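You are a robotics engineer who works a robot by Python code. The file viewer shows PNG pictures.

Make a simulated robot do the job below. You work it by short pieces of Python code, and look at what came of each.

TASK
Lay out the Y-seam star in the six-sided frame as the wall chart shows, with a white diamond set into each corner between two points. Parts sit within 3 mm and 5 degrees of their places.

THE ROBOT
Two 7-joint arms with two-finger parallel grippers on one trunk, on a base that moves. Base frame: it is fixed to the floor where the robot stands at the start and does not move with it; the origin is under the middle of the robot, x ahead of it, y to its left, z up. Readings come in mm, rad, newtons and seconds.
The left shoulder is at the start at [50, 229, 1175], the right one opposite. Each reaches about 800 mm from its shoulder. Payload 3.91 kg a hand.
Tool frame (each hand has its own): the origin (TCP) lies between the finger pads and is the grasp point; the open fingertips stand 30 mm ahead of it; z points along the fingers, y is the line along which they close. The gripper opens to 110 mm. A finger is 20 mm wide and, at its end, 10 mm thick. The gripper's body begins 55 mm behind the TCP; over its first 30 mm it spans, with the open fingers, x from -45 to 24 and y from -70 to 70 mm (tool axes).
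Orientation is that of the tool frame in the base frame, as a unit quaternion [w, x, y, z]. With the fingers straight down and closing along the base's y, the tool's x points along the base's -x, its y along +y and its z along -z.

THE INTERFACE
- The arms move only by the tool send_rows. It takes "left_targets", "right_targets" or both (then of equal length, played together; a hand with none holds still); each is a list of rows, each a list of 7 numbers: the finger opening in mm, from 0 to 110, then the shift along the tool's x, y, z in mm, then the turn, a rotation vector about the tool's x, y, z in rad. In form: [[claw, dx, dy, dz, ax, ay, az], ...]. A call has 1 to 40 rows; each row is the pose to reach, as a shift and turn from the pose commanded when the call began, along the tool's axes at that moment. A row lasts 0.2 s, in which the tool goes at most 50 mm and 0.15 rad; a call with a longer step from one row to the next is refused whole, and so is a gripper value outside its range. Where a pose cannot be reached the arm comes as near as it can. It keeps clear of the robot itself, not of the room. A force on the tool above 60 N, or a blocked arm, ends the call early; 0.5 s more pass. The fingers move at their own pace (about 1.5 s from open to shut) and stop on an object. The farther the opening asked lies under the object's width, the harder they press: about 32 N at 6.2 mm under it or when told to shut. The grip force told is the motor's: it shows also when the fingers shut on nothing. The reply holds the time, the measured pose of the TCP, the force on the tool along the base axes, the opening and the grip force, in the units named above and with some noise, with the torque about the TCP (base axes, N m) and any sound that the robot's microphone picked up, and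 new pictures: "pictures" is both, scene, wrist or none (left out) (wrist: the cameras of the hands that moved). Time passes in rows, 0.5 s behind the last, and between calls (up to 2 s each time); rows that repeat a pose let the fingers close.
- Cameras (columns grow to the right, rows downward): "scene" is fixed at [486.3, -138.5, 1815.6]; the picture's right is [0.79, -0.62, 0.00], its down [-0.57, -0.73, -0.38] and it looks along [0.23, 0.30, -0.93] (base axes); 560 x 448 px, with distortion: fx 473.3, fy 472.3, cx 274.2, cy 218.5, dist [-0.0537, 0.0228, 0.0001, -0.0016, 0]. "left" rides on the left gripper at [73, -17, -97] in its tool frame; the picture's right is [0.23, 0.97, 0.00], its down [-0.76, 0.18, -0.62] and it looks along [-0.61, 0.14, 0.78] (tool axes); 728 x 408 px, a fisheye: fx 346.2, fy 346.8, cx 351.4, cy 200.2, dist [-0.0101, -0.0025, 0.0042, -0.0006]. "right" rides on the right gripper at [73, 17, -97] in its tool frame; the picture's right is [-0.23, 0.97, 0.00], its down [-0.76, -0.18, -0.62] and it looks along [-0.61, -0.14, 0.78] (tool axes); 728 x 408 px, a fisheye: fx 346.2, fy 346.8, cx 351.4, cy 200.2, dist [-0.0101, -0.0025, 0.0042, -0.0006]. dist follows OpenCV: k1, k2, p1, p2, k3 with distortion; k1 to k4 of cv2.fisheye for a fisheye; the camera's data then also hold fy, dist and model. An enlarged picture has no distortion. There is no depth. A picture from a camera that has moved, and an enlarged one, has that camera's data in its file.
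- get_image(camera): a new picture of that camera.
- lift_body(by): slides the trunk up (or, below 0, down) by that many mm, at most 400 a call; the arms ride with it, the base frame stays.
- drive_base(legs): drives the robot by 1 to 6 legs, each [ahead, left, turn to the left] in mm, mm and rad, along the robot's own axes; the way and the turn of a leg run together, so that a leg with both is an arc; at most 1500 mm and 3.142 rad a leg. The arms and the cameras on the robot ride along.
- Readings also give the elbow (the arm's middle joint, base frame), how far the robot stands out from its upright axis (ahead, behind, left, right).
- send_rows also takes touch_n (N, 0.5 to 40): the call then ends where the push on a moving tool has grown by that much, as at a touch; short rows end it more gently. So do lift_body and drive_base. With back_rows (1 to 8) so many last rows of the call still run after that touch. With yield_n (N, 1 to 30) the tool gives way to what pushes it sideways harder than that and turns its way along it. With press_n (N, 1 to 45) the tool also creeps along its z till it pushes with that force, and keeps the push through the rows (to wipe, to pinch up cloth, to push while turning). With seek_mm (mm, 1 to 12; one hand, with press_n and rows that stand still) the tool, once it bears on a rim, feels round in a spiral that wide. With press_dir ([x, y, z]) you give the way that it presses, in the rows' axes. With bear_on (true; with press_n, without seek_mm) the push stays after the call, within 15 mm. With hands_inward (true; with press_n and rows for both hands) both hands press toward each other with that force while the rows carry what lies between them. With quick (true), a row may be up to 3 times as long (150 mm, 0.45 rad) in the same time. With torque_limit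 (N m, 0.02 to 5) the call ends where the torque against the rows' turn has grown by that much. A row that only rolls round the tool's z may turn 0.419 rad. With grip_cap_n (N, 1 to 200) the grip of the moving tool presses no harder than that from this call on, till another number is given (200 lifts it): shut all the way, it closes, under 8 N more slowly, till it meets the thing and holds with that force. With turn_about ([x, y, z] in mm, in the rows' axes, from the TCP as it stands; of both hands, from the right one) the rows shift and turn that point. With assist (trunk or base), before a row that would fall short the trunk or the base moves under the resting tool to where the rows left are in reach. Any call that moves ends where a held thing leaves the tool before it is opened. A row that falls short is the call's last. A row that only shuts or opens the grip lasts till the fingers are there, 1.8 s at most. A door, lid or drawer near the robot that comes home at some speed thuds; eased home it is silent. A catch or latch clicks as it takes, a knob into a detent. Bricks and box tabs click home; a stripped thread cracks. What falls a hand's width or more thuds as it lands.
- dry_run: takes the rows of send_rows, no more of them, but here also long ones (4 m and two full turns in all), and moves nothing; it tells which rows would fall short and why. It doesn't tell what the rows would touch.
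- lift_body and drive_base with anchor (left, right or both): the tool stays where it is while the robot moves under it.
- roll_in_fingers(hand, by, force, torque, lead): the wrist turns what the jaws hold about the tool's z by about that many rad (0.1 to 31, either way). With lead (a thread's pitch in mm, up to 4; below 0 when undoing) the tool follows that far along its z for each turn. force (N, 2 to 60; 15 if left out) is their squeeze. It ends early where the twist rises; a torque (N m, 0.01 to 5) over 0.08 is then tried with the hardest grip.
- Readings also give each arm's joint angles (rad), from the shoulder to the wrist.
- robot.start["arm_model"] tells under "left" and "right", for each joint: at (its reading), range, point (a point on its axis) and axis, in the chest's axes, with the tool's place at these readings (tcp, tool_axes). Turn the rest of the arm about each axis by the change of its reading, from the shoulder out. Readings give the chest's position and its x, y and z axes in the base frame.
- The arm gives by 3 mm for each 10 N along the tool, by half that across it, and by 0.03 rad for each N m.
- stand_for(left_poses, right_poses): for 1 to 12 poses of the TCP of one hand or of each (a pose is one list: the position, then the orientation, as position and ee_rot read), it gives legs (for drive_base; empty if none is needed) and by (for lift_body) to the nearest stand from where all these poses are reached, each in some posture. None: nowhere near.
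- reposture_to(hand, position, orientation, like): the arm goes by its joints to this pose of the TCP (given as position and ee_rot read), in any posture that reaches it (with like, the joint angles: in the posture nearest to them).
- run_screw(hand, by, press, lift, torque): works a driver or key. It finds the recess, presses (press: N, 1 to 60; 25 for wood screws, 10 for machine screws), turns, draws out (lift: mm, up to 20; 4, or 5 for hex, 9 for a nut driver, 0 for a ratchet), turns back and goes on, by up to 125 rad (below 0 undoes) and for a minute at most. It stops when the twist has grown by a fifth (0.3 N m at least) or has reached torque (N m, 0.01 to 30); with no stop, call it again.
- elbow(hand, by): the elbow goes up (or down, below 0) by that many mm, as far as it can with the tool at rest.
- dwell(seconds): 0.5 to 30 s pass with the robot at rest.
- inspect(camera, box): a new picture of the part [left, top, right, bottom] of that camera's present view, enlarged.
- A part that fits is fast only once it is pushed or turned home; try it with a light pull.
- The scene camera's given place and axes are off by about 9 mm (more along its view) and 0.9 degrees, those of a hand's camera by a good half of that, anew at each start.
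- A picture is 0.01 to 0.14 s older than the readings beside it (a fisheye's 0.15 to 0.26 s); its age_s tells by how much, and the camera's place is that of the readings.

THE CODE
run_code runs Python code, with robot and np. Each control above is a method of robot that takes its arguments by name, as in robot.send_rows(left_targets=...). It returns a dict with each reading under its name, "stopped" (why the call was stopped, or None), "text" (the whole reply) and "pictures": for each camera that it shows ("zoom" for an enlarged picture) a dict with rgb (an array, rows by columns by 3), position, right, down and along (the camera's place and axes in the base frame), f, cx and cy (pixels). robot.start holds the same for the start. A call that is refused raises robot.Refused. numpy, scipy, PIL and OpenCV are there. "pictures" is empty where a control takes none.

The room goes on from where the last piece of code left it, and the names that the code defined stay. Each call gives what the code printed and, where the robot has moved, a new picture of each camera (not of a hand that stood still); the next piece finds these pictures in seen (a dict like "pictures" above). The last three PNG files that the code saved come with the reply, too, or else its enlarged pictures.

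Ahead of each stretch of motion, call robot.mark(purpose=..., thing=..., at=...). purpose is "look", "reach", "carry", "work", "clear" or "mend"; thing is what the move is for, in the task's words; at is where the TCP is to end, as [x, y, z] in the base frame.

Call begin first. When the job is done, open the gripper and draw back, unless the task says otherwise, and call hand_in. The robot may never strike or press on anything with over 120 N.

Request:
begin()

```text
The code runs in /workdir/runs/start0.
time: 0.0
left_position: [308.2, 172.5, 1151.0]
left_ee_rot: [0.0, -0.001, 1.0, -0.001]
left_force: [0.8, 0.1, 0.5]
left_torque: [-0.02, 0.02, 0.03]
left_finger_gap: 109.8
left_grasp_force: 0.0
left_joint angles: [2.155, 0.894, -1.585, 2.204, 2.131, -1.702, 1.349]
left_elbow: [226.2, 459.6, 1292.6]
right_position: [403.0, -103.2, 1157.2]
right_ee_rot: [0.001, 0.001, 1.0, 0.001]
right_force: [0.1, -0.4, 0.3]
right_torque: [0.0, 0.02, 0.0]
right_finger_gap: 109.9
right_grasp_force: 0.1
right_joint angles: [1.815, 0.545, -1.312, 1.791, -1.267, 1.89, -1.817]
right_elbow: [314.5, -372.3, 1247.3]
trunk travel left (down, up): [-395.0, 108.0]
robot x, y, heading: [-1.6, -1.7, -0.003]
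stands out: [449.0, 295.0, 517.0, 437.0]
chest position: [-1.0, 0.0, 1175.3]
chest axes: [[1.0, 0.0, 0.0], [0.0, 1.0, 0.0], [0.0, 0.0, 1.0]]
at 0 s; pictures: scene, right, left
```

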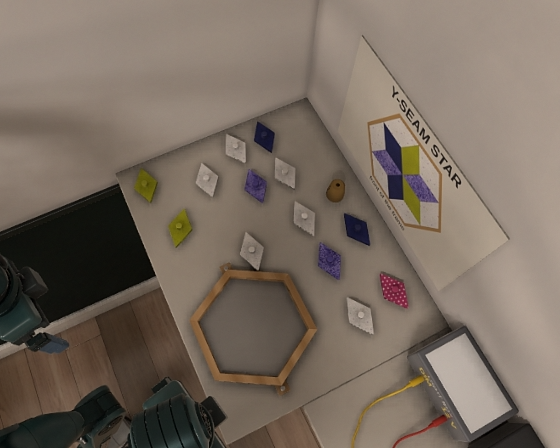

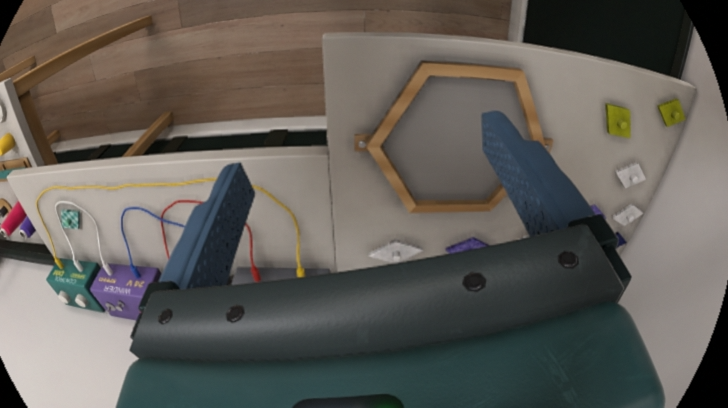

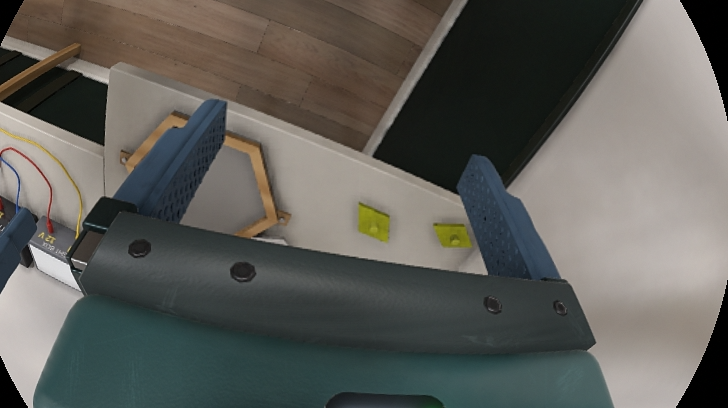

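```python
from PIL import Image
import json
def save(r,name,key='zoom'):
    p=r['pictures'][key]; Image.fromarray(p['rgb']).save(name); return p
print(robot.start.keys())
print({k:(v if k!='rgb' else v.shape) for k,v in robot.start['pictures']['scene'].items()})
a=save(robot.inspect(camera='scene',box=[335,70,495,250]),'chart.png')
b=save(robot.inspect(camera='scene',box=[120,100,320,280]),'p1.png')
c=save(robot.inspect(camera='scene',box=[260,160,440,350]),'p2.png')
print({k:(v if k!='rgb' else v.shape) for k,v in a.items()})
print(robot.start['arm_model'])
```

```text
dict_keys(['stopped', 'text', 'time', 'left_position', 'left_ee_rot', 'left_force', 'left_torque', 'left_finger_gap', 'left_grasp_force', 'left_joint angles', 'left_elbow', 'right_position', 'right_ee_rot', 'right_force', 'right_torque', 'right_finger_gap', 'right_grasp_force', 'right_joint angles', 'right_elbow', 'trunk travel left (down, up)', 'robot x, y, heading', 'stands out', 'chest position', 'chest axes', 'pictures', 'arm_model'])
{'position': array([ 486.3, -138.5, 1815.6]), 'right': array([ 0.7851, -0.6194,  0.    ]), 'down': array([-0.5733, -0.7266, -0.3786]), 'along': array([ 0.2345,  0.2972, -0.9256]), 'f': 473.3, 'cx': 274.2, 'cy': 218.5, 'fy': 472.3, 'dist': array([-0.0537,  0.0228,  0.0001, -0.0016,  0.    ]), 'model': 'radial', 'age_s': 0.054, 'rgb': (448, 560, 3)}
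{'position': array([ 486.3, -138.5, 1815.6]), 'right': array([ 0.7851, -0.6194,  0.    ]), 'down': array([-0.5733, -0.7266, -0.3786]), 'along': array([ 0.2345,  0.2972, -0.9256]), 'f': 1150.1, 'cx': -67.2, 'cy': 367.7, 'age_s': 0.054, 'rgb': (445, 560, 3)}
{'left': {'at': [2.15583, 0.89326, -1.58528, 2.20487, 2.13087, -1.70187, 1.34896], 'range': [[-1.15192, 2.96706], [-0.40143, 2.56563], [-2.56563, 2.56563], [0.03491, 2.51327], [-2.86234, 2.86234], [-2.00713, 2.00713], [-3.00197, 3.00197]], 'point': [[50.0, 164.6, 0.0], [50.0, 229.0, 0.0], [98.6, 301.5, 32.2], [225.1, 458.0, 115.7], [262.5, 370.3, 138.9], [307.4, 173.2, 165.7], [307.4, 173.1, 110.7]], 'axis': [[0.0, -1.0, 0.0], [-0.5523, 0.0, 0.8337], [-0.5226, -0.7792, -0.3462], [0.5428, 0.0091, -0.8398], [-0.2201, 0.9665, -0.1318], [-0.975, -0.2221, 0.0], [-0.0002, 0.0011, 1.0]], 'slides': [False, False, False, False, False, False, False], 'tcp': [307.4, 173.0, -24.3], 'tool_axes': [[-1.0, -0.002, -0.0002], [-0.002, 1.0, -0.0011], [0.0002, -0.0011, -1.0]]}, 'right': {'at': [1.81602, 0.54437, -1.31301, 1.79053, -1.26746, 1.89089, -1.81654], 'range': [[-1.15192, 2.96706], [-0.40143, 2.56563], [-2.56563, 2.56563], [0.03491, 2.51327], [-2.86234, 2.86234], [-2.00713, 2.00713], [-3.00197, 3.00197]], 'point': [[50.0, -164.6, 0.0], [50.0, -229.0, 0.0], [127.2, -277.2, 19.3], [315.7, -373.0, 71.8], [356.1, -291.1, 107.6], [403.6, -103.4, 171.8], [403.6, -103.4, 116.8]], 'axis': [[0.0, -1.0, 0.0], [0.2428, 0.0, -0.9701], [0.8299, -0.5178, 0.2077], [-0.3628, -0.2181, 0.906], [0.2327, 0.9202, 0.3147], [-0.9695, 0.245, 0.0005], [-0.0005, 0.0002, -1.0]], 'slides': [False, False, False, False, False, False, False], 'tcp': [403.5, -103.4, -18.2], 'tool_axes': [[-1.0, 0.0017, 0.0005], [0.0017, 1.0, 0.0002], [-0.0005, 0.0002, -1.0]]}}
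at 0 s; pictures: chart.png, p1.png, p2.png
```

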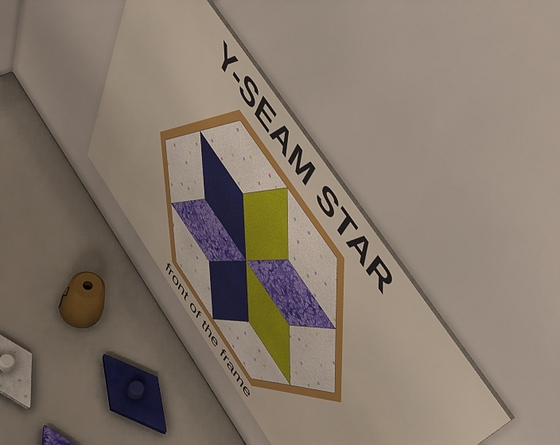

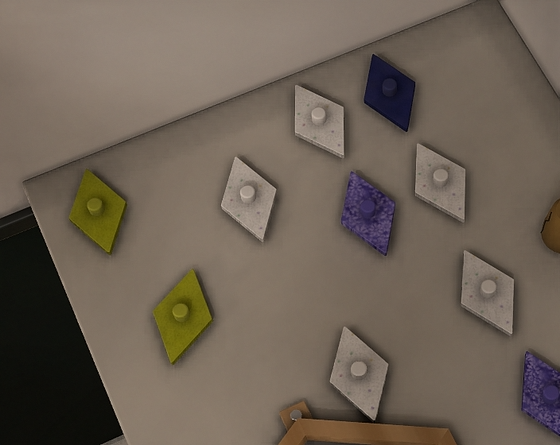

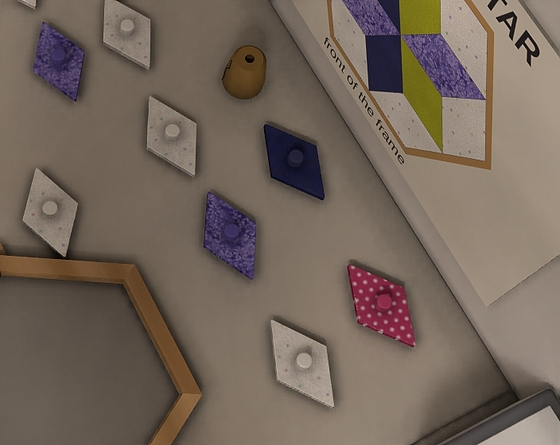

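```python
import cv2
def ray(p,uv):
    uv=np.asarray(uv,float).reshape(-1,1,2)
    K=np.array([[p['f'],0,p['cx']],[0,p.get('fy',p['f']),p['cy']],[0,0,1]])
    m=p.get('model')
    if m is None: n=(uv[:,0]-[p['cx'],p['cy']])/[p['f'],p.get('fy',p['f'])]
    elif m=='radial': n=cv2.undistortPoints(uv,K,np.array(p['dist'],float))[:,0]
    else: n=cv2.fisheye.undistortPoints(uv,K,np.array(p['dist'],float).reshape(4,1))[:,0]
    d=n[:,:1]*np.array(p['right'])+n[:,1:]*np.array(p['down'])+np.array(p['along'])
    return d/np.linalg.norm(d,axis=1,keepdims=True)
def hit(p,uv,z):
    d=ray(p,uv); o=np.array(p['position'],float)
    return o+d*((z-o[2])/d[:,2:3])
def proj(p,X):
    X=np.asarray(X,float).reshape(-1,3)-np.array(p['position'])
    C=np.stack([X@np.array(p['right']),X@np.array(p['down']),X@np.array(p['along'])],1)
    m=p.get('model'); fx=p['f']; fy=p.get('fy',fx)
    if m is None: n=C[:,:2]/C[:,2:]
    elif m=='radial':
        n=C[:,:2]/C[:,2:]; k1,k2,p1,p2,k3=p['dist']; x,y=n.T; r2=x*x+y*y
        s=1+k1*r2+k2*r2**2+k3*r2**3
        n=np.stack([x*s+2*p1*x*y+p2*(r2+2*x*x),y*s+p1*(r2+2*y*y)+2*p2*x*y],1)
    else:
        r=np.hypot(C[:,0],C[:,1])+1e-12; t=np.arctan2(r,C[:,2]); k=p['dist']
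        td=t*(1+k[0]*t**2+k[1]*t**4+k[2]*t**6+k[3]*t**8); n=C[:,:2]*(td/r)[:,None]
    return n*[fx,fy]+[p['cx'],p['cy']]
def tri(obs):
    A=np.zeros((3,3));b=np.zeros(3);L=[]
    for p,uv in obs:
        d=ray(p,uv)[0];o=np.array(p['position'],float);M=np.eye(3)-np.outer(d,d);A+=M;b+=M@o;L.append((M,o))
    X=np.linalg.solve(A,b);return X,[float(np.linalg.norm(M@(X-o))) for M,o in L]
S0=robot.start['pictures']
for k in ('left','right'): print({kk:(v if kk!='rgb' else v.shape) for kk,v in S0[k].items()})
fr=save(robot.inspect(camera='scene',box=[175,255,335,400]),'f1.png')
frR=save(robot.inspect(camera='right',box=[340,45,570,230]),'f2.png')
frL=save(robot.inspect(camera='left',box=[100,90,310,255]),'f3.png')
for p in (fr,frR,frL): print({kk:(v if kk!='rgb' else v.shape) for kk,v in p.items()})
```

```text
{'position': array([ 234.6,  156.3, 1249.2]), 'right': array([-0.2302,  0.9732, -0.0013]), 'down': array([0.7608, 0.1808, 0.6233]), 'along': array([ 0.6068,  0.1425, -0.782 ]), 'f': 346.2, 'cx': 351.4, 'cy': 200.2, 'fy': 346.8, 'dist': array([-0.0101, -0.0025,  0.0042, -0.0006]), 'model': 'fisheye', 'age_s': 0.202, 'rgb': (408, 728, 3)}
{'position': array([ 330. ,  -85.4, 1252.2]), 'right': array([ 2.287e-01,  9.735e-01, -8.000e-04]), 'down': array([ 0.7617, -0.1784,  0.6229]), 'along': array([ 0.6062, -0.1431, -0.7823]), 'f': 346.2, 'cx': 351.4, 'cy': 200.2, 'fy': 346.8, 'dist': array([-0.0101, -0.0025,  0.0042, -0.0006]), 'model': 'fisheye', 'age_s': 0.243, 'rgb': (408, 728, 3)}
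{'position': array([ 486.3, -138.5, 1815.6]), 'right': array([ 0.7851, -0.6194,  0.    ]), 'down': array([-0.5733, -0.7266, -0.3786]), 'along': array([ 0.2345,  0.2972, -0.9256]), 'f': 1435.0, 'cx': 338.2, 'cy': -110.9, 'age_s': 0.054, 'rgb': (445, 560, 3)}
{'position': array([ 330. ,  -85.4, 1252.2]), 'right': array([ 2.287e-01,  9.735e-01, -8.000e-04]), 'down': array([ 0.7617, -0.1784,  0.6229]), 'along': array([ 0.6062, -0.1431, -0.7823]), 'f': 866.2, 'cx': 30.4, 'cy': 567.5, 'age_s': 0.243, 'rgb': (728, 728, 3)}
{'position': array([ 234.6,  156.3, 1249.2]), 'right': array([-0.2302,  0.9732, -0.0013]), 'down': array([0.7608, 0.1808, 0.6233]), 'along': array([ 0.6068,  0.1425, -0.782 ]), 'f': 889.4, 'cx': 835.2, 'cy': 459.0, 'age_s': 0.202, 'rgb': (728, 728, 3)}
at 0 s; pictures: f1.png, f2.png, f3.png
```

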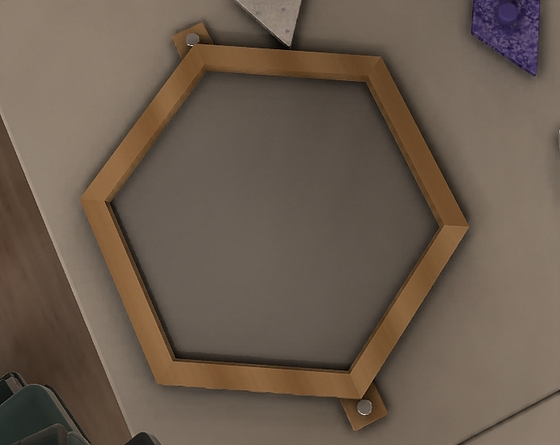

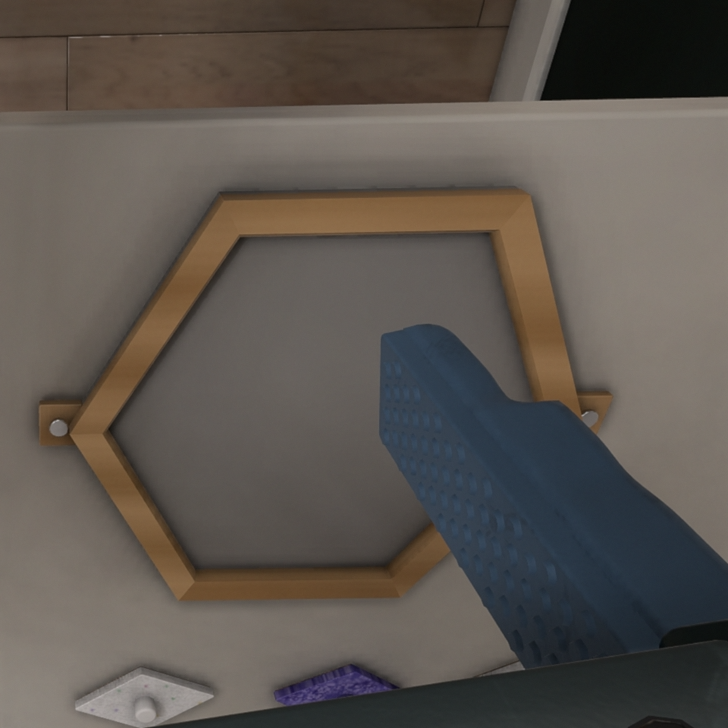

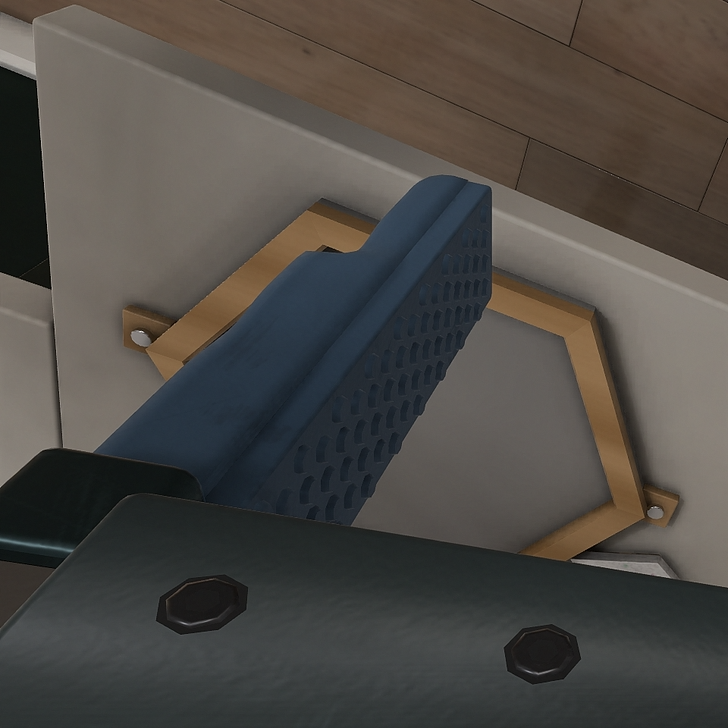

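```python
np.set_printoptions(precision=2,suppress=True,linewidth=150)
pts={'screwR':[(fr,(364.5,407)),(frR,(58.5,428)),(frL,(141,338))],
'screwL':[(fr,(192.5,39)),(frR,(589,417)),(frL,(655,512.5))],
'oFL':[(fr,(82,199)),(frR,(530,194)),(frL,(592,319))],
'oFR':[(fr,(159,383)),(frR,(221,198)),(frL,(312,210))],
'oBR':[(fr,(469,226)),(frR,(179,600))],
'oBL':[(fr,(381,57)),(frR,(401,597))],
'oR':[(fr,(359,399)),(frR,(70,433)),(frL,(146,348))],
'oL':[(fr,(196,43)),(frL,(645,517))],
'iFL':[(fr,(106,201)),(frR,(498,230)),(frL,(564,338))]}
for k,v in pts.items(): print(k,*tri(v))
ch=save(robot.inspect(camera='scene',box=[355,100,460,240]),'chart2.png')
```

```text
screwR [ 526.5  -117.71  885.28] [3.4355747809991115, 6.868903924499943, 4.378240946132848]
screwL [581.88 132.93 882.49] [5.044184900648729, 7.256055689206877, 2.6393641178256555]
oFL [464.75  90.94 885.86] [5.994783269108903, 8.759081177454398, 3.4280422579702177]
oFR [438.36 -30.21 885.84] [5.78388440579795, 8.22454774176656, 3.7200651465551973]
oBR [640.52 -76.42 902.65] [1.0549429753720714, 1.054942975372068]
oBL [666.8   41.14 900.75] [3.0765933932945093, 3.076593393294522]
oR [ 526.67 -112.2   891.75] [3.6190887059146846, 6.9825776014925784, 4.442315953787126]
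oL [577.5  130.35 889.25] [0.23257730183508923, 0.23257730183503228]
iFL [476.    79.2  888.59] [6.006830727228843, 8.601683269460167, 3.2652261669961185]
at 0 s; pictures: chart2.png
```

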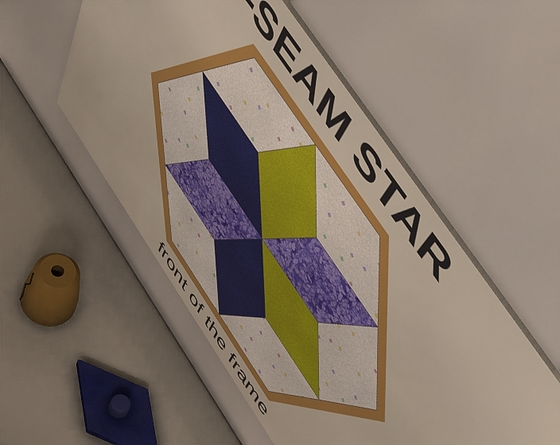

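```python
def ortho(p,z,xr,yr,s=2.0):
    # image: up = +x, left = +y
    xs=np.arange(xr[1],xr[0],-1/s); ys=np.arange(yr[1],yr[0],-1/s)
    Y,X=np.meshgrid(ys,xs)
    uv=proj(p,np.stack([X.ravel(),Y.ravel(),np.full(X.size,z)],1)).astype(np.float32)
    return cv2.remap(p['rgb'],uv[:,0].reshape(X.shape),uv[:,1].reshape(X.shape),cv2.INTER_CUBIC)
im=ortho(S0['scene'],885,(350,1050),(-300,550),1.2)
for x in range(400,1050,100):
    cv2.line(im,(0,int((1050-x)*1.2)),(15,int((1050-x)*1.2)),(255,0,0)); cv2.putText(im,str(x),(17,int((1050-x)*1.2)),0,0.4,(255,0,0))
for y in range(-200,550,100):
    cv2.line(im,(int((550-y)*1.2),0),(int((550-y)*1.2),15),(255,0,0)); cv2.putText(im,str(y),(int((550-y)*1.2),27),0,0.4,(255,0,0))
Image.fromarray(im).save('top.png')
e=hit(S0['scene'],[(307,98),(452,327),(116,174),(226,445)],880); print(e)
u=(e[1]-e[0]);u/=np.linalg.norm(u)
A,B=np.meshgrid(np.arange(0,700,0.7),np.arange(450,0,-0.7))
uv=proj(a,e[0]+A.reshape(-1,1)*u+B.reshape(-1,1)*np.array([0,0,1.])).astype(np.float32)
Image.fromarray(cv2.remap(a['rgb'],uv[:,0].reshape(A.shape),uv[:,1].reshape(A.shape),cv2.INTER_CUBIC)).save('chartflat.png')
```

```text
[[ 978.66  358.48  880.  ]
 [ 855.36 -237.28  880.  ]
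 [ 512.78  465.09  880.  ]
 [ 381.58 -131.49  880.  ]]
at 0 s; pictures: top.png, chartflat.png
```

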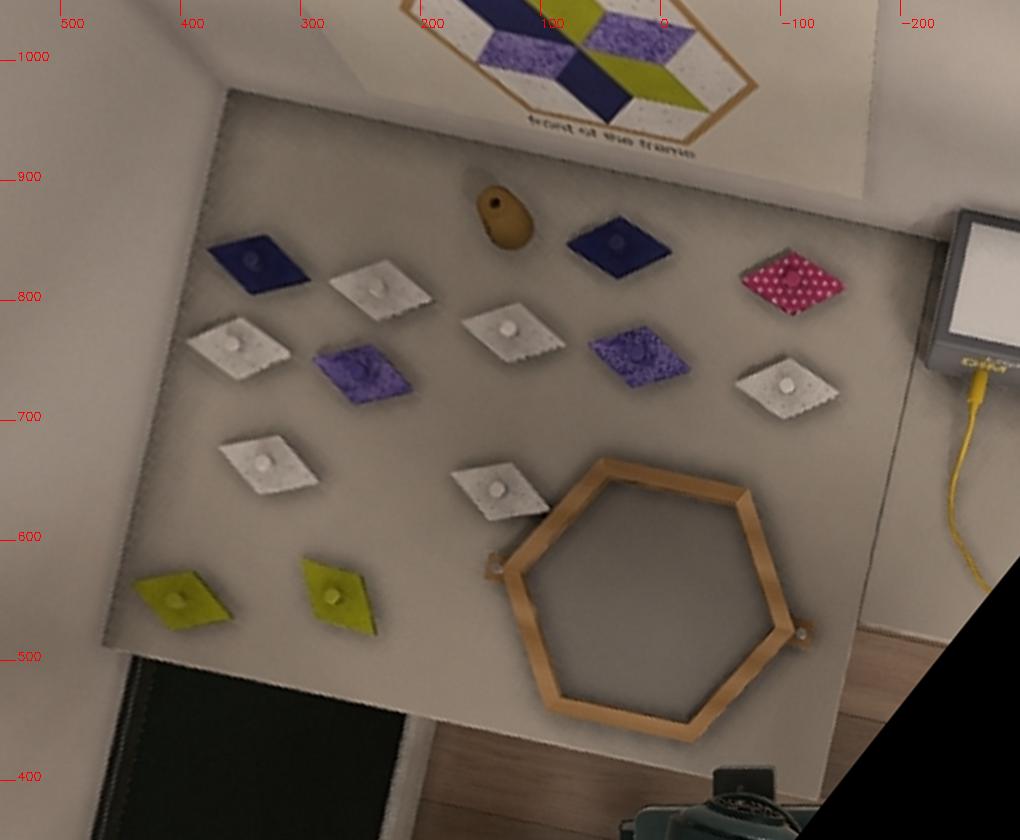

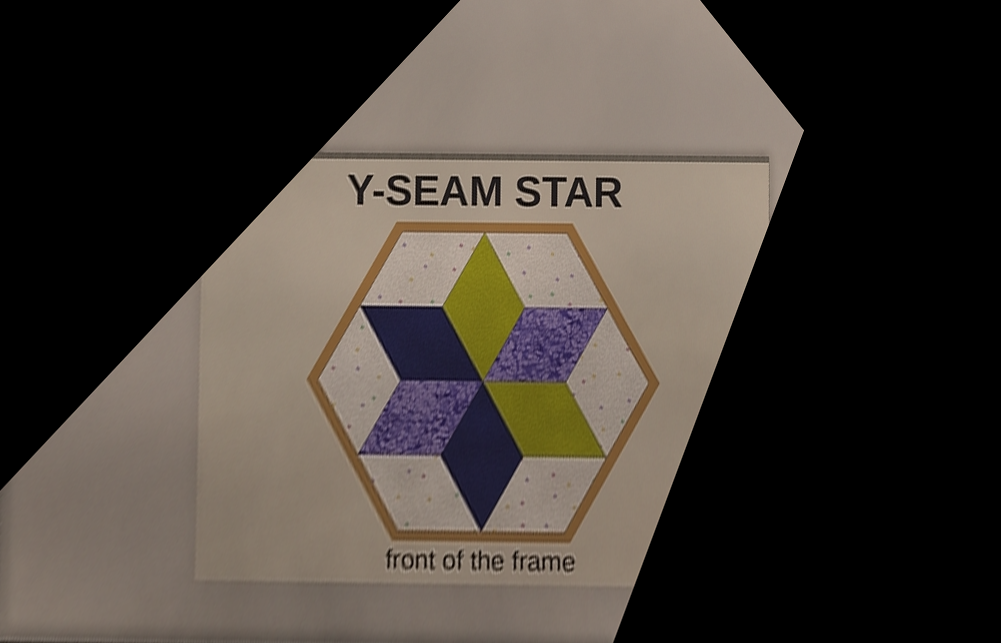

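```python
w1=save(robot.inspect(camera='scene',box=[0,150,230,380]),'w1.png')
w2=save(robot.inspect(camera='right',box=[480,0,728,260]),'w2.png')
w3=save(robot.inspect(camera='left',box=[330,0,660,280]),'w3.png')
```

```text
at 0 s; pictures: w1.png, w2.png, w3.png
```

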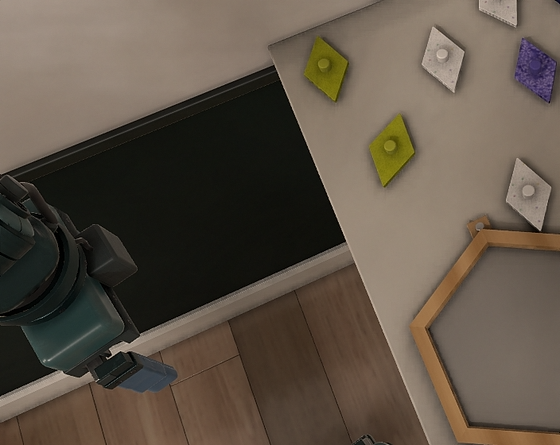

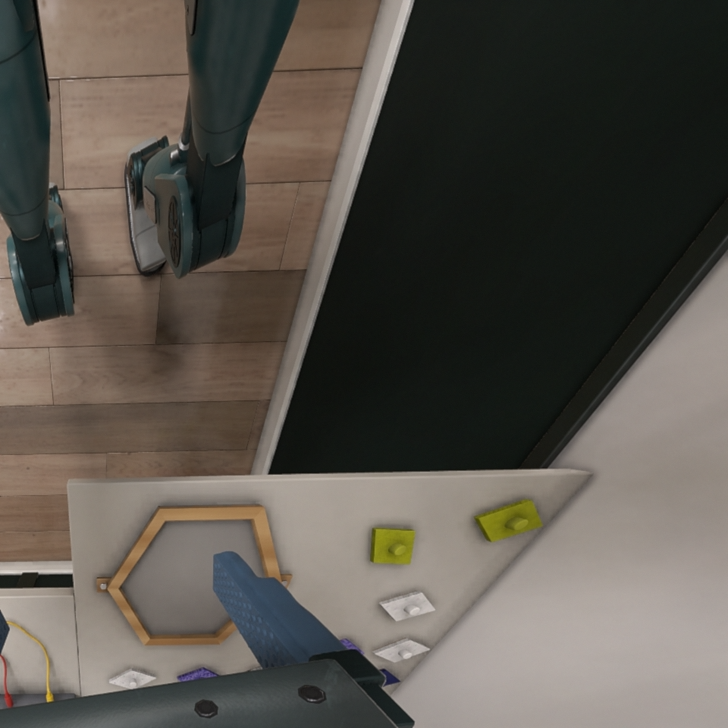

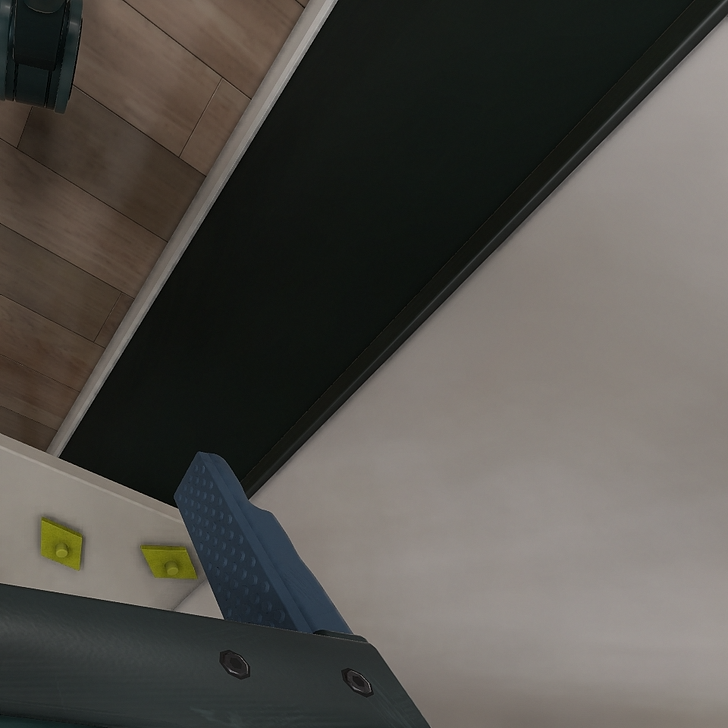

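```python
th=np.radians(-12.4); U=np.array([np.cos(th),np.sin(th),0]); V=np.array([-np.sin(th),np.cos(th),0]); O=np.array([552,9,0.])
def uvz(X):
    X=np.atleast_2d(X)-O; return np.stack([X@U,X@V,X[:,2]],1)
print(uvz(hit(w1,[(352,264),(168,347),(0,424)],0)))
print(uvz(hit(w2,[(380,0),(306,269),(251,472)],0)))
print(uvz(hit(w3,[(308,0),(167,241),(47,450)],0)))
print('table',uvz(e), uvz(hit(w2,[(592,474),(400,682),(70,483)],880)))
print('back floor',uvz(hit(w2,[(0,562),(70,561)],0)))
print('left elbow',uvz(robot.start['left_elbow']), 'robot',uvz([0,0,0]))
from scipy.spatial.transform import Rotation as Rot
def Rq(q): return Rot.from_quat([q[1],q[2],q[3],q[0]]).as_matrix()
def qR(R):
    q=Rot.from_matrix(R).as_quat(); return [float(q[3]),float(q[0]),float(q[1]),float(q[2])]
R0=np.diag([-1.,1,-1])
def Rdown(yaw): return Rot.from_euler('z',yaw,degrees=True).as_matrix()@R0
P={'G1':(550,398),'G2':(552,268),'W1':(663,327),'W2':(760,351),'N1':(830,334),'W3':(808,232),'P1':(738,247),'W4':(773,122),'W5':(641,133),'N2':(844,35),'P2':(753,17),'W6':(727,-106)}
for yaw in (-12,15,45,78):
    poses=[[*P[k],910,*qR(Rdown(yaw))] for k in ('G1','W2','N1','N2','W6')]+[[480,-20,910,*qR(Rdown(yaw))],[495,65,910,*qR(Rdown(yaw))],[535,-65,910,*qR(Rdown(yaw))]]
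    print(yaw,'R',robot.stand_for(right_poses=poses)['text'])
    print(yaw,'L',robot.stand_for(left_poses=poses)['text'])
```

```text
[[-241.83  443.05    0.  ]
 [-630.43  444.57    0.  ]
 [-963.09  443.63    0.  ]]
[[-811.44  440.06    0.  ]
 [-464.82  442.15    0.  ]
 [  28.17  448.3     0.  ]]
[[-764.23  439.07    0.  ]
 [-334.75  435.79    0.  ]
 [ 300.62  437.44    0.  ]]
table [[ 341.66  432.95  880.  ]
 [ 349.16 -175.39  880.  ]
 [-136.25  437.03  880.  ]
 [-136.27 -173.81  880.  ]] [[-122.32  418.24  880.  ]
 [ 220.4   418.81  880.  ]
 [-121.44 -168.37  880.  ]]
back floor [[ 376.78 -573.94    0.  ]
 [ 376.37 -256.33    0.  ]]
left elbow [[-414.96  370.13 1292.6 ]] robot [[-537.19 -127.32    0.  ]]
-12 R legs: [[150.0, 225.0, 0.0], [0.0, 0.0, 1.047]]
by: 100.0
-12 L legs: [[225.0, 75.0, 0.0], [0.0, 0.0, -0.524]]
by: 0.0
15 R legs: [[150.0, 225.0, 0.0], [0.0, 0.0, 1.047]]
by: 100.0
15 L legs: [[225.0, 75.0, 0.0], [0.0, 0.0, -0.524]]
by: 0.0
45 R legs: [[150.0, 225.0, 0.0], [0.0, 0.0, 1.047]]
by: 100.0
45 L legs: [[225.0, 75.0, 0.0], [0.0, 0.0, -0.524]]
by: 0.0
78 R legs: [[150.0, 225.0, 0.0], [0.0, 0.0, 1.047]]
by: 100.0
78 L legs: [[225.0, 75.0, 0.0], [0.0, 0.0, -0.524]]
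by: 0.0
at 0 s; pictures: scene
```

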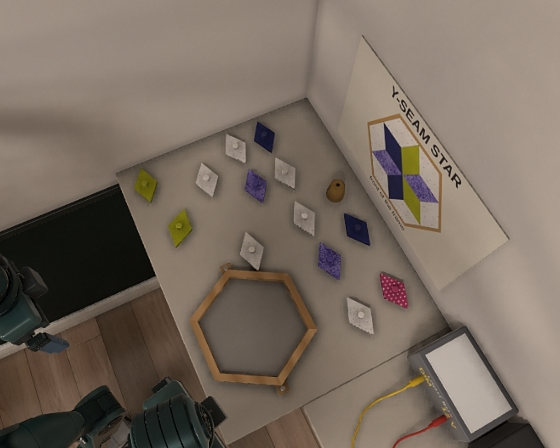

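```python
SZ={}
def zoom_at(cam,p0,X,hw,hh=None):
    c=proj(p0,X)[0]; hh=hh or hw
    H,W=p0['rgb'].shape[:2]
    box=[int(max(0,c[0]-hw)),int(max(0,c[1]-hh)),int(min(W,c[0]+hw)),int(min(H,c[1]+hh))]
    return robot.inspect(camera=cam,box=box)['pictures']['zoom']
P['K']=(812,-110)
for k,xy in P.items(): SZ[k]=zoom_at('scene',S0['scene'],[*xy,885],45,36)
for i in range(6):
    an=th+np.radians(30+60*i); SZ['F%d'%i]=zoom_at('scene',S0['scene'],O+[80*np.cos(an),80*np.sin(an),885],45,36)
LZ0=[zoom_at('left',S0['left'],[*P['G2'],885],50),zoom_at('left',S0['left'],[*P['G1'],885],50)]
RZ0=[zoom_at('right',S0['right'],[*P['G2'],885],40),zoom_at('right',S0['right'],[*P['W6'],885],50)]
Image.fromarray(np.vstack([np.hstack([SZ['W5']['rgb'],SZ['F0']['rgb']]),np.hstack([SZ['F5']['rgb'],SZ['N1']['rgb']])])).save('z1.png')
Image.fromarray(np.hstack([LZ0[0]['rgb'],LZ0[1]['rgb']])).save('z2.png')
Image.fromarray(np.hstack([RZ0[0]['rgb'],RZ0[1]['rgb']])).save('z3.png')
r=robot.dry_run(left_targets=[[110,-100,50,100,0,0,0]]); print(r)
```

```text
{'stopped': None, 'text': 'every row is in reach', 'every row is in reach': '', 'pictures': {}}
at 0 s; pictures: scene, z1.png, z2.png, z3.png
```

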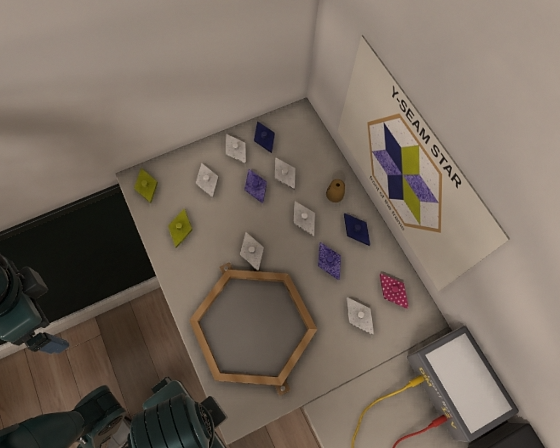

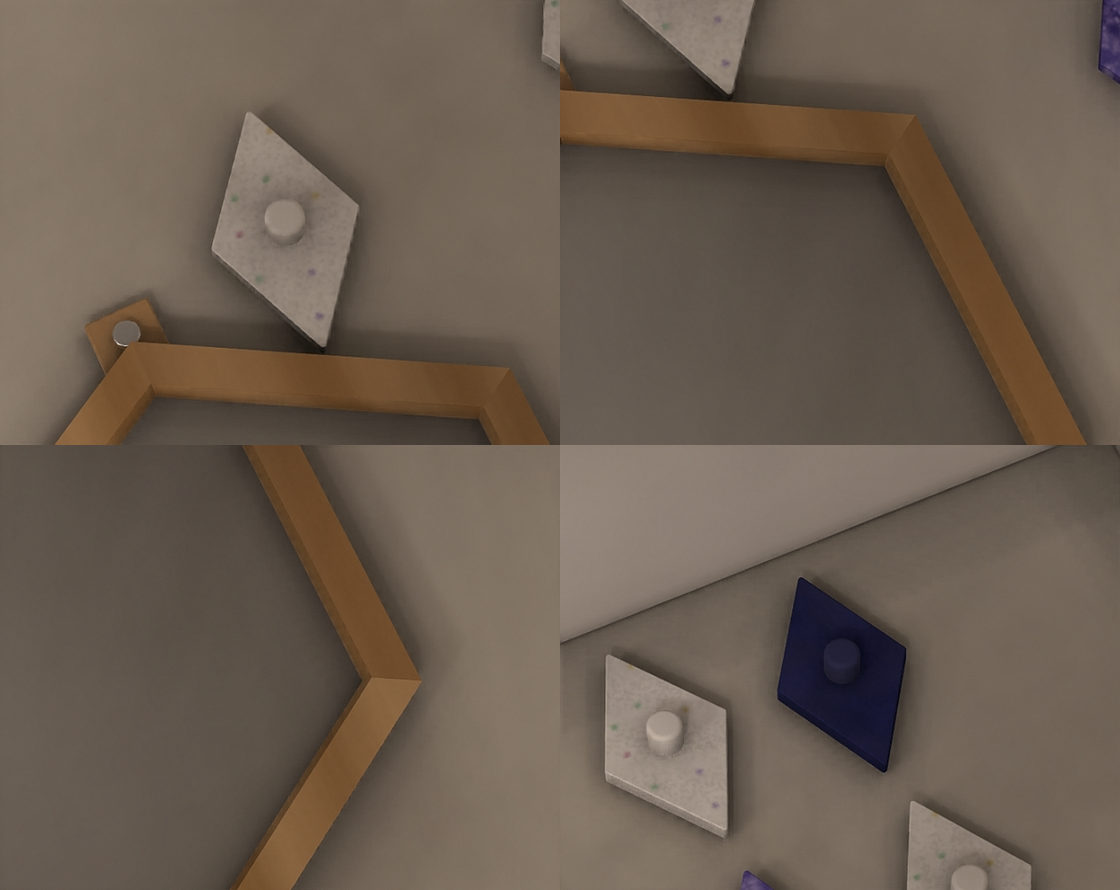

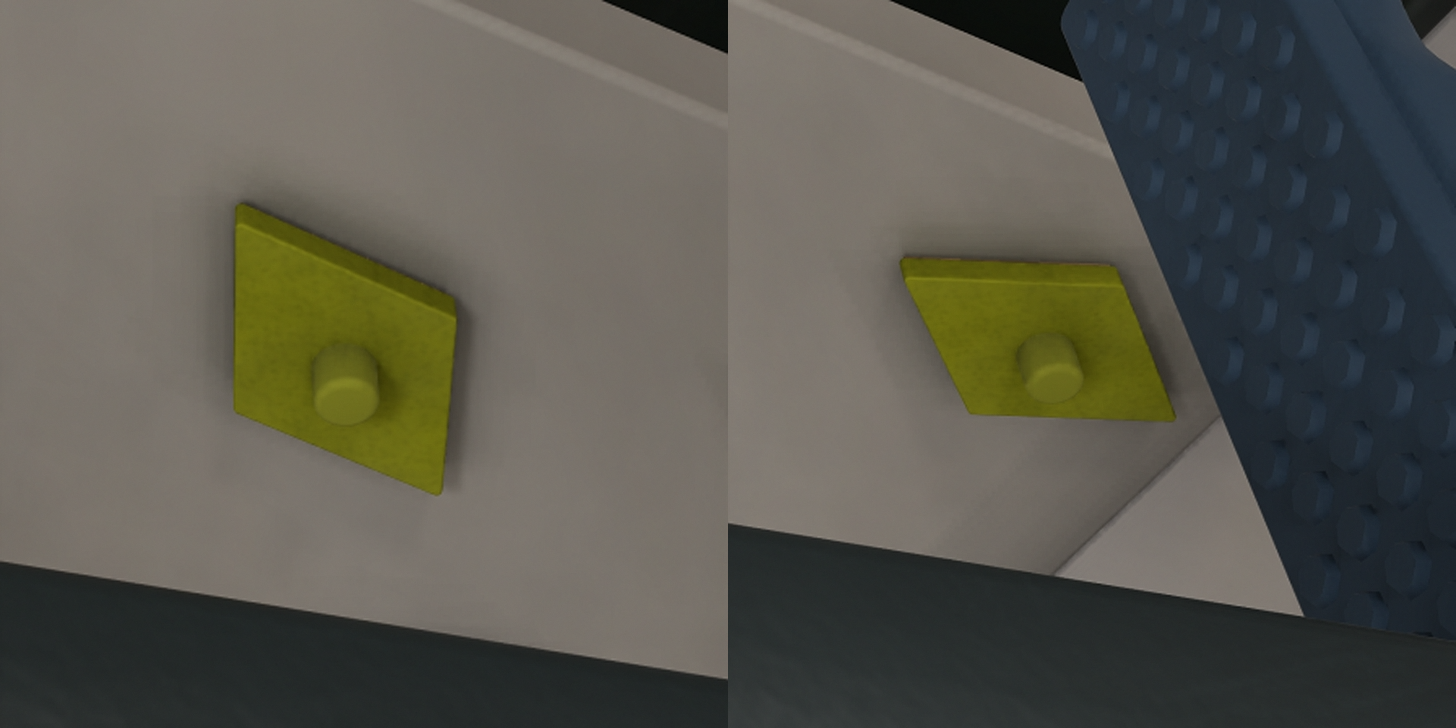

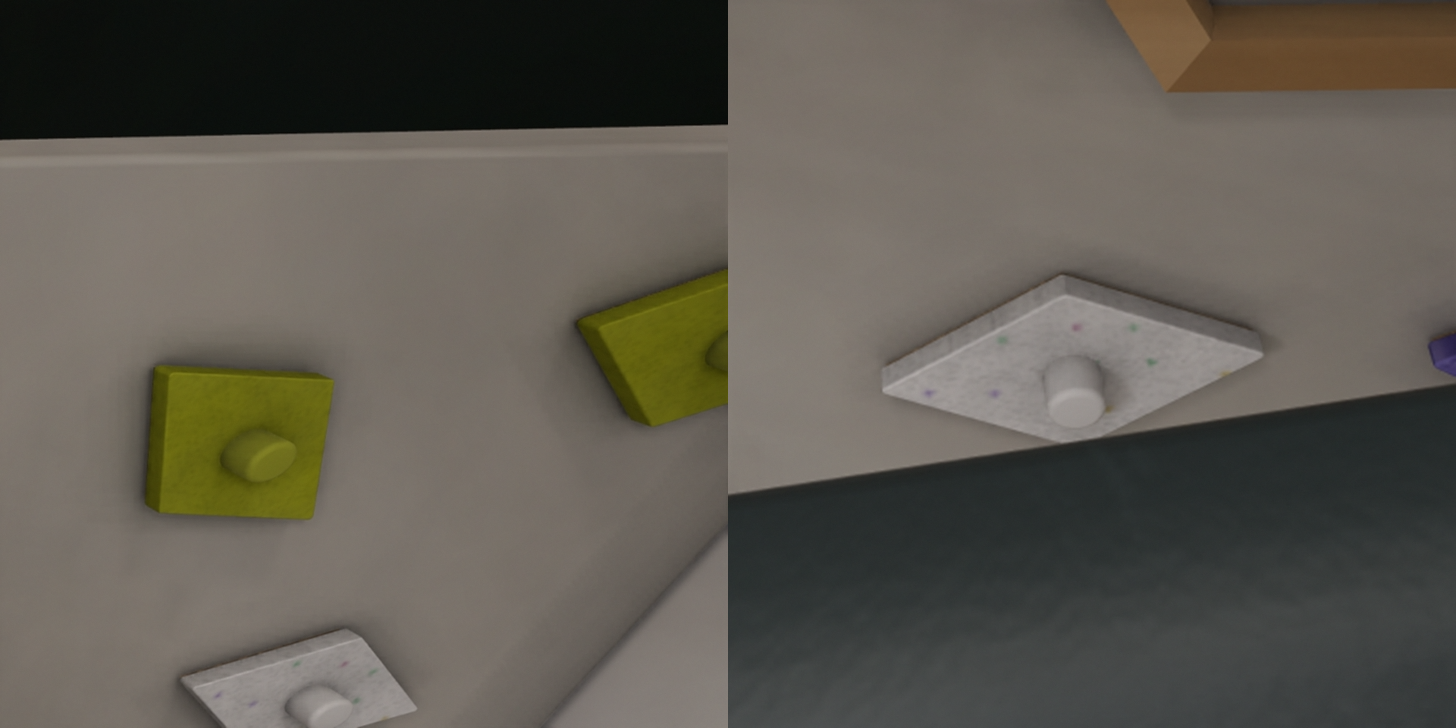

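```python
from scipy.optimize import least_squares
AM=robot.start['arm_model']['left']
qa=np.array(AM['at']);rng=np.array(AM['range']);PT=np.array(AM['point']);AX=np.array(AM['axis']);AX/=np.linalg.norm(AX,axis=1,keepdims=True)
def fk(q):
    R=np.eye(3);t=np.zeros(3);J=[]
    for i in range(7):
        J.append(R@PT[i]+t)
        Ri=Rot.from_rotvec(AX[i]*(q[i]-qa[i])).as_matrix()
        t=t+R@(PT[i]-Ri@PT[i]);R=R@Ri
    return R@np.array(AM['tcp'])+t,R@np.array(AM['tool_axes']).T,np.array(J)
for q4 in (0.035,0.3,0.6,1.0,2.2,2.4,2.513):
    q=qa.copy();q[3]=q4;_,_,J=fk(q);print(q4,np.linalg.norm(J[5]-J[1]))
def ik(p,R,q0,w=3.):
    def f(q):
        t,Rr,J=fk(q);return np.r_[t-p,300*Rot.from_matrix(Rr@R.T).as_rotvec(),w*(q-q0)]
    s=least_squares(f,np.clip(q0,rng[:,0]+.03,rng[:,1]-.03),bounds=(rng[:,0]+.02,rng[:,1]-.02))
    return s.x,np.linalg.norm(s.fun[:6])
def W(u,v,z): return O+u*U+v*V+np.array([0,0,z])
def test(cu,cv,h,dz,items):
    Rb=Rot.from_euler('z',np.degrees(th)+h,degrees=True).as_matrix(); c=W(cu,cv,1175+dz)
    for n,u,v,z,yaw in items:
        q0=qa.copy(); q0[6]+=np.radians(yaw-h)
        q,err=ik(Rb.T@(W(u,v,z)-c),Rb.T@Rdown(np.degrees(th)+yaw),q0)
        J=fk(q)[2]; print(n,yaw,q,round(err,1),'elbow',uvz(Rb@J[3]+c)[0])
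items=[('G1',-83,379,920,90),('G2',-53,252,920,30),('W2',133,378,920,90),('N1',205,376,920,90),('N2',282,87,920,0),('W6',198,-76,920,0),('FL',-65,37,920,0),('FL',-65,37,970,0),('FL',-65,37,920,60),('FR',-65,-37,920,30),('FR',-65,-37,920,-60),('R',0,-75,920,-90),('R',0,-75,920,0),('R',0,-75,920,60),('L',0,75,920,0),('L',0,75,920,90)]
test(-379,-137,-10,60,items)
print(W(-379,-137,0))
```

```text
0.035 610.5603926139023
0.3 609.0837808032834
0.6 594.5387428607434
1.0 554.481692010326
2.2 312.4465421706077
2.4 258.46956363976113
2.513 226.80404654247278
G1 90 [ 1.6   2.04 -2.    1.91  1.41 -1.2   1.65] 0.1 elbow [-361.66  381.83 1222.61]
G2 30 [ 1.61  1.82 -2.07  2.18  1.29 -1.2   1.11] 0.1 elbow [-294.6   390.21 1223.4 ]
W2 90 [ 1.55  1.31 -2.    1.16  1.75 -1.16  1.55] 0.1 elbow [-143.73  353.69 1225.17]
N1 90 [ 1.41  1.01 -1.86  0.66  1.86 -1.25  1.36] 0.3 elbow [ -71.15  297.54 1200.36]
N2 0 [ 1.46  0.52 -1.87  0.72  1.78 -1.26  0.35] 0.3 elbow [   5.54  167.71 1197.25]
W6 0 [ 1.52  0.42 -1.92  1.19  1.67 -1.21  0.93] 0.1 elbow [  14.29  138.44 1213.44]
FL 0 [ 1.53  1.1  -2.07  2.39  1.15 -1.23  1.55] 0.1 elbow [ -88.99  316.12 1219.03]
FL 0 [ 1.66  1.14 -2.01  2.46  1.31 -1.32  1.52] 0.1 elbow [ -99.11  324.85 1239.67]
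FL 60 [ 1.53  1.1  -2.07  2.39  1.15 -1.23  2.6 ] 0.1 elbow [ -89.03  316.16 1219.04]
FR 30 [ 1.49  0.79 -2.    2.31  1.19 -1.26  2.29] 0.1 elbow [ -28.05  244.67 1208.46]
FR -60 [ 1.49  0.79 -2.    2.31  1.19 -1.26  0.72] 0.1 elbow [ -28.04  244.65 1208.44]
R -90 [ 1.54  0.65 -1.97  2.05  1.35 -1.22  0.05] 0.1 elbow [  -6.34  205.35 1218.45]
R 0 [ 1.54  0.65 -1.97  2.05  1.35 -1.22  1.62] 0.1 elbow [  -6.33  205.32 1218.46]
R 60 [ 1.54  0.65 -1.97  2.05  1.35 -1.22  2.66] 0.1 elbow [  -6.35  205.37 1218.47]
L 0 [ 1.6   1.17 -2.07  2.19  1.29 -1.18  1.25] 0.1 elbow [-105.8   329.89 1229.17]
L 90 [ 1.6   1.17 -2.07  2.19  1.29 -1.18  2.82] 0.1 elbow [-105.85  329.93 1229.17]
[152.42 -43.42   0.  ]
at 0 s; pictures: none, as the robot has not moved
```

```python
for p in (fr,w1,a,b,c,S0['scene'],*SZ.values()): p['cam']='scene'
for p in (frR,w2,S0['right'],*RZ0): p['cam']='right'
for p in (frL,w3,S0['left'],*LZ0): p['cam']='left'
def corr(p,x):
    B=np.array([p['right'],p['down'],p['along']],float).T
    u_,_,vt=np.linalg.svd(B);B=u_@vt
    B2=B@Rot.from_rotvec(np.array(x[3:6])/1000).as_matrix()
    q=dict(p);q['position']=np.array(p['position'])+B@np.array(x[:3]);q['right'],q['down'],q['along']=B2.T
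    return q
top={'G2a':[(LZ0[0],(238,221)),(RZ0[0],(169,373)),(b,(172,364))],'G2b':[(LZ0[0],(457,316)),(RZ0[0],(333,379)),(b,(153,315))],
'G2c':[(LZ0[0],(441,495)),(RZ0[0],(312,519)),(b,(194,268))],'G2d':[(LZ0[0],(234,411)),(RZ0[0],(160,512)),(b,(213,318))],
'G1a':[(LZ0[1],(177,277)),(RZ0[0],(598,325)),(b,(110,252))],'G1d':[(LZ0[1],(241,413)),(RZ0[0],(651,426)),(b,(126,203))],
'G1b':[(LZ0[1],(396,284)),(b,(69,216))],'G1c':[(LZ0[1],(448,421)),(b,(87,169))],
'W6a':[(RZ0[1],(155,392)),(c,(333,407))],'W6c':[(RZ0[1],(536,354)),(c,(271,316))],'W6b':[(RZ0[1],(337,293)),(c,(273,376))]}
flo={'j1':[(w1,(239,357)),(w2,(280,270)),(w3,(179,157))],'j2':[(w2,(290,182)),(w3,(219,78))],'b1':[(w1,(229,320)),(w2,(306,269)),(w3,(206,176))],'b2':[(w1,(296,290)),(w2,(287,341)),(w3,(167,241))],'b3':[(w1,(88,385)),(w2,(361,67)),(w3,(305,7))]}
frp={k:v for k,v in pts.items() if 'screw' not in k}
ci={'scene':0,'left':6,'right':12}
def res(x):
    out=[x[0:3]/7,x[3:6]/11,x[6:9]/4,x[9:12]/7,x[12:15]/4,x[15:18]/7,[(x[18]-x[19]+4)/3]]
    for G,z in ((top,x[18]),(frp,x[19]),(flo,0)):
        for k,v in G.items():
            H=np.array([hit(corr(p,x[ci[p['cam']]:][:6]),uv,z)[0] for p,uv in v])
            out.append(((H-H.mean(0))[:,:2]/(0.7 if z else 3)).ravel())
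    return np.concatenate(out)
s=least_squares(res,np.r_[np.zeros(18),880,885],loss='soft_l1');X0=s.x;print(X0,s.cost); print(np.sqrt(np.diag(np.linalg.inv(s.jac.T@s.jac))))
C=lambda p:corr(p,X0[ci[p['cam']]:][:6])
zt=X0[18]-6
print('table',uvz(hit(C(S0['scene']),[(307,98),(452,327),(116,174),(226,445)],zt)), uvz(hit(C(w2),[(592,474),(400,682),(70,483)],zt)),uvz(hit(C(LZ0[1]),[(328,573),(491,418)],zt)))
print('baseboard',uvz(hit(C(w1),[(352,264),(168,347),(0,424)],0)),uvz(hit(C(w2),[(0,562),(70,561)],0)))
print('G1',uvz(hit(C(b),[(98,210)],X0[18])))
for z in (760,780,800,820,840,860):
    print(z,uvz(hit(C(w1),[(274,66),(5,172)],z))[:,1],uvz(hit(C(w2),[(548,467),(727,252)],z))[:,1],uvz(hit(C(w3),[(252,497),(727,18)],z))[:,1])
```

```text
[  0.28   1.64  -1.49   9.12  11.88  -0.66  -1.36   1.48   3.11   0.88  10.11  -1.54   0.63  -2.16  -2.28   8.19   0.28   2.18 867.25 873.46] 35.61224960567631
[4.13 4.16 5.25 3.95 4.16 5.   3.35 3.17 3.46 4.62 4.97 4.08 3.06 3.04 3.45 3.98 4.12 4.22 4.82 4.69]
table [[ 367.72  449.73  861.25]
 [ 372.18 -176.24  861.25]
 [-123.29  451.42  861.25]
 [-125.53 -172.58  861.25]] [[-123.81  448.75  861.25]
 [ 233.62  444.39  861.25]
 [-124.04 -168.55  861.25]] [[  1.24 452.32 861.25]
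 [-66.5  452.38 861.25]]
baseboard [[-214.52  447.85    0.  ]
 [-601.37  449.05    0.  ]
 [-930.7   447.84    0.  ]] [[ 360.59 -570.28    0.  ]
 [ 360.91 -253.96    0.  ]]
G1 [[-71.06 392.3  867.25]]
760 [486.89 491.08] [526.82 529.72] [502.94 505.88]
780 [474.64 478.75] [499.78 502.56] [485.43 488.24]
800 [462.39 466.42] [472.74 475.4 ] [467.91 470.61]
820 [450.13 454.09] [445.7  448.25] [450.4  452.97]
840 [437.88 441.76] [418.66 421.09] [432.88 435.33]
860 [425.63 429.43] [391.62 393.93] [415.36 417.7 ]
at 0 s; pictures: none, as the robot has not moved
```

```python
from scipy.ndimage import map_coordinates, gaussian_filter, gaussian_filter1d
def dia(cx,cy,an,s,z):
    an=np.radians(an);e1=np.array([np.cos(an),np.sin(an),0]);e2=np.array([-np.sin(an),np.cos(an),0]);c_=np.array([cx,cy,z])
    return np.array([c_+e1*s*.8660254,c_+e2*s/2,c_-e1*s*.8660254,c_-e2*s/2])
def hexa(cx,cy,an,ap,z):
    t=np.radians(an+30+60*np.arange(6));R=ap/.8660254
    return np.stack([cx+R*np.cos(t),cy+R*np.sin(t),np.full(6,z)],1)
cor={'G1':(b,[(87,169),(69,216),(110,252),(126,203)]),'G2':(b,[(194,268),(153,315),(172,364),(213,318)]),
'W1':(b,[(236,156),(221,202),(263,238),(277,190)]),'W2':(b,[(295,84),(294,131),(344,155),(344,106)]),
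'N1':(b,[(374,53),(364,100),(408,129),(416,81)]),'W3':(b,[(417,142),(415,192),(465,219),(466,168)]),
'P1':(b,[(352,169),(341,219),(387,252),(396,202)]),'W4':(b,[(465,249),(461,302),(513,333),(515,279)]),
'W5':(b,[(344,326),(330,381),(374,419),(389,363)]),'N2':(c,[(264,122),(267,174),(325,197),(320,144)]),
'P2':(c,[(208,190),(203,245),(254,277),(257,221)]),'W6':(c,[(271,316),(273,376),(333,407),(329,346)]),'K':(c,[(348,261),(354,317),(416,345),(409,287)])}
H=hit(C(fr),[(381,57),(196,43),(82,199),(159,383),(359,399),(469,226)],X0[19]);O=H.mean(0)*[1,1,0]
d=H-O;th=np.mean(np.unwrap(np.arctan2(d[:,1],d[:,0]))-np.radians(30+60*np.arange(6)))
U=np.array([np.cos(th),np.sin(th),0]); V=np.array([-np.sin(th),np.cos(th),0])
print(O,np.degrees(th),np.hypot(d[:,0],d[:,1]))
print('inner',np.linalg.norm((hit(C(fr),[(371,71),(207,59),(106,201),(175,358),(349,370),(446,224)],X0[19])-O)[:,:2],axis=1))
D={}
for k,(p,uv) in cor.items():
    H=hit(C(p),uv,X0[18]);m=H.mean(0);l=H[0]-H[2];s_=H[1]-H[3];an=np.degrees(np.arctan2(l[1],l[0]));D[k]=[m[0],m[1],an]
    print(k,m,uvz(m)[0],round(an-np.degrees(th),1),round(np.linalg.norm(l),1),round(np.linalg.norm(s_),1))
r=robot.get_image(camera='left');print(r.keys(),r['text'],r['pictures']['left']['position'])
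r=robot.get_image(camera='left');print(r['pictures']['left']['position'])
print(hit(S0['right'],[(150,20),(168,115)],0), uvz([0,0,0]),W(-399,-157,0))
```

```text
[565.24   9.79   0.  ] -12.496452321798861 [126.41 127.11 125.96 126.3  126.65 126.63]
inner [114.42 113.58 110.21 108.8  108.58 111.67]
G1 [566.99 407.71 867.25] [-84.4  388.87 867.25] 83.4 89.5 52.2
G2 [569.27 273.42 867.25] [-53.11 258.25 867.25] 56.3 91.5 52.8
W1 [683.16 333.99 867.25] [ 44.97 342.04 867.25] 83.2 89.3 52.2
W2 [782.77 360.39 867.25] [136.51 389.36 867.25] 96.2 91.4 54.0
N1 [855.08 343.47 867.25] [210.77 388.49 867.25] 85.4 91.1 54.1
W3 [831.92 238.55 867.25] [210.86 281.05 867.25] 92.6 91.4 53.8
P1 [760.7  254.78 867.25] [137.82 281.48 867.25] 85.4 90.9 53.0
W4 [795.42 126.11 867.25] [199.56 163.37 867.25] 90.7 90.4 53.5
W5 [658.96 136.6  867.25] [ 64.06 144.08 867.25] 82.0 88.7 53.2
N2 [868.31  36.5  867.25] [290.11  91.65 867.25] 98.7 91.2 59.9
P2 [774.23  18.81 867.25] [202.09  54.03 867.25] 88.8 90.8 55.1
W6 [ 746.21 -106.9   867.25] [201.93 -74.76 867.25] 95.5 92.3 56.8
K [ 837.27 -112.74  867.25] [292.09 -60.77 867.25] 98.9 92.4 58.3
dict_keys(['stopped', 'text', 'taken', 'pictures']) taken [ 234.6  156.3 1249.2]
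[ 234.6  156.3 1249.2]
[[ 255.52 -870.2     0.  ]
 [ 665.03 -975.71    0.  ]] [[-549.73 -131.87    0.  ]] [141.72 -57.15   0.  ]
at 0 s; pictures: none, as the robot has not moved
```

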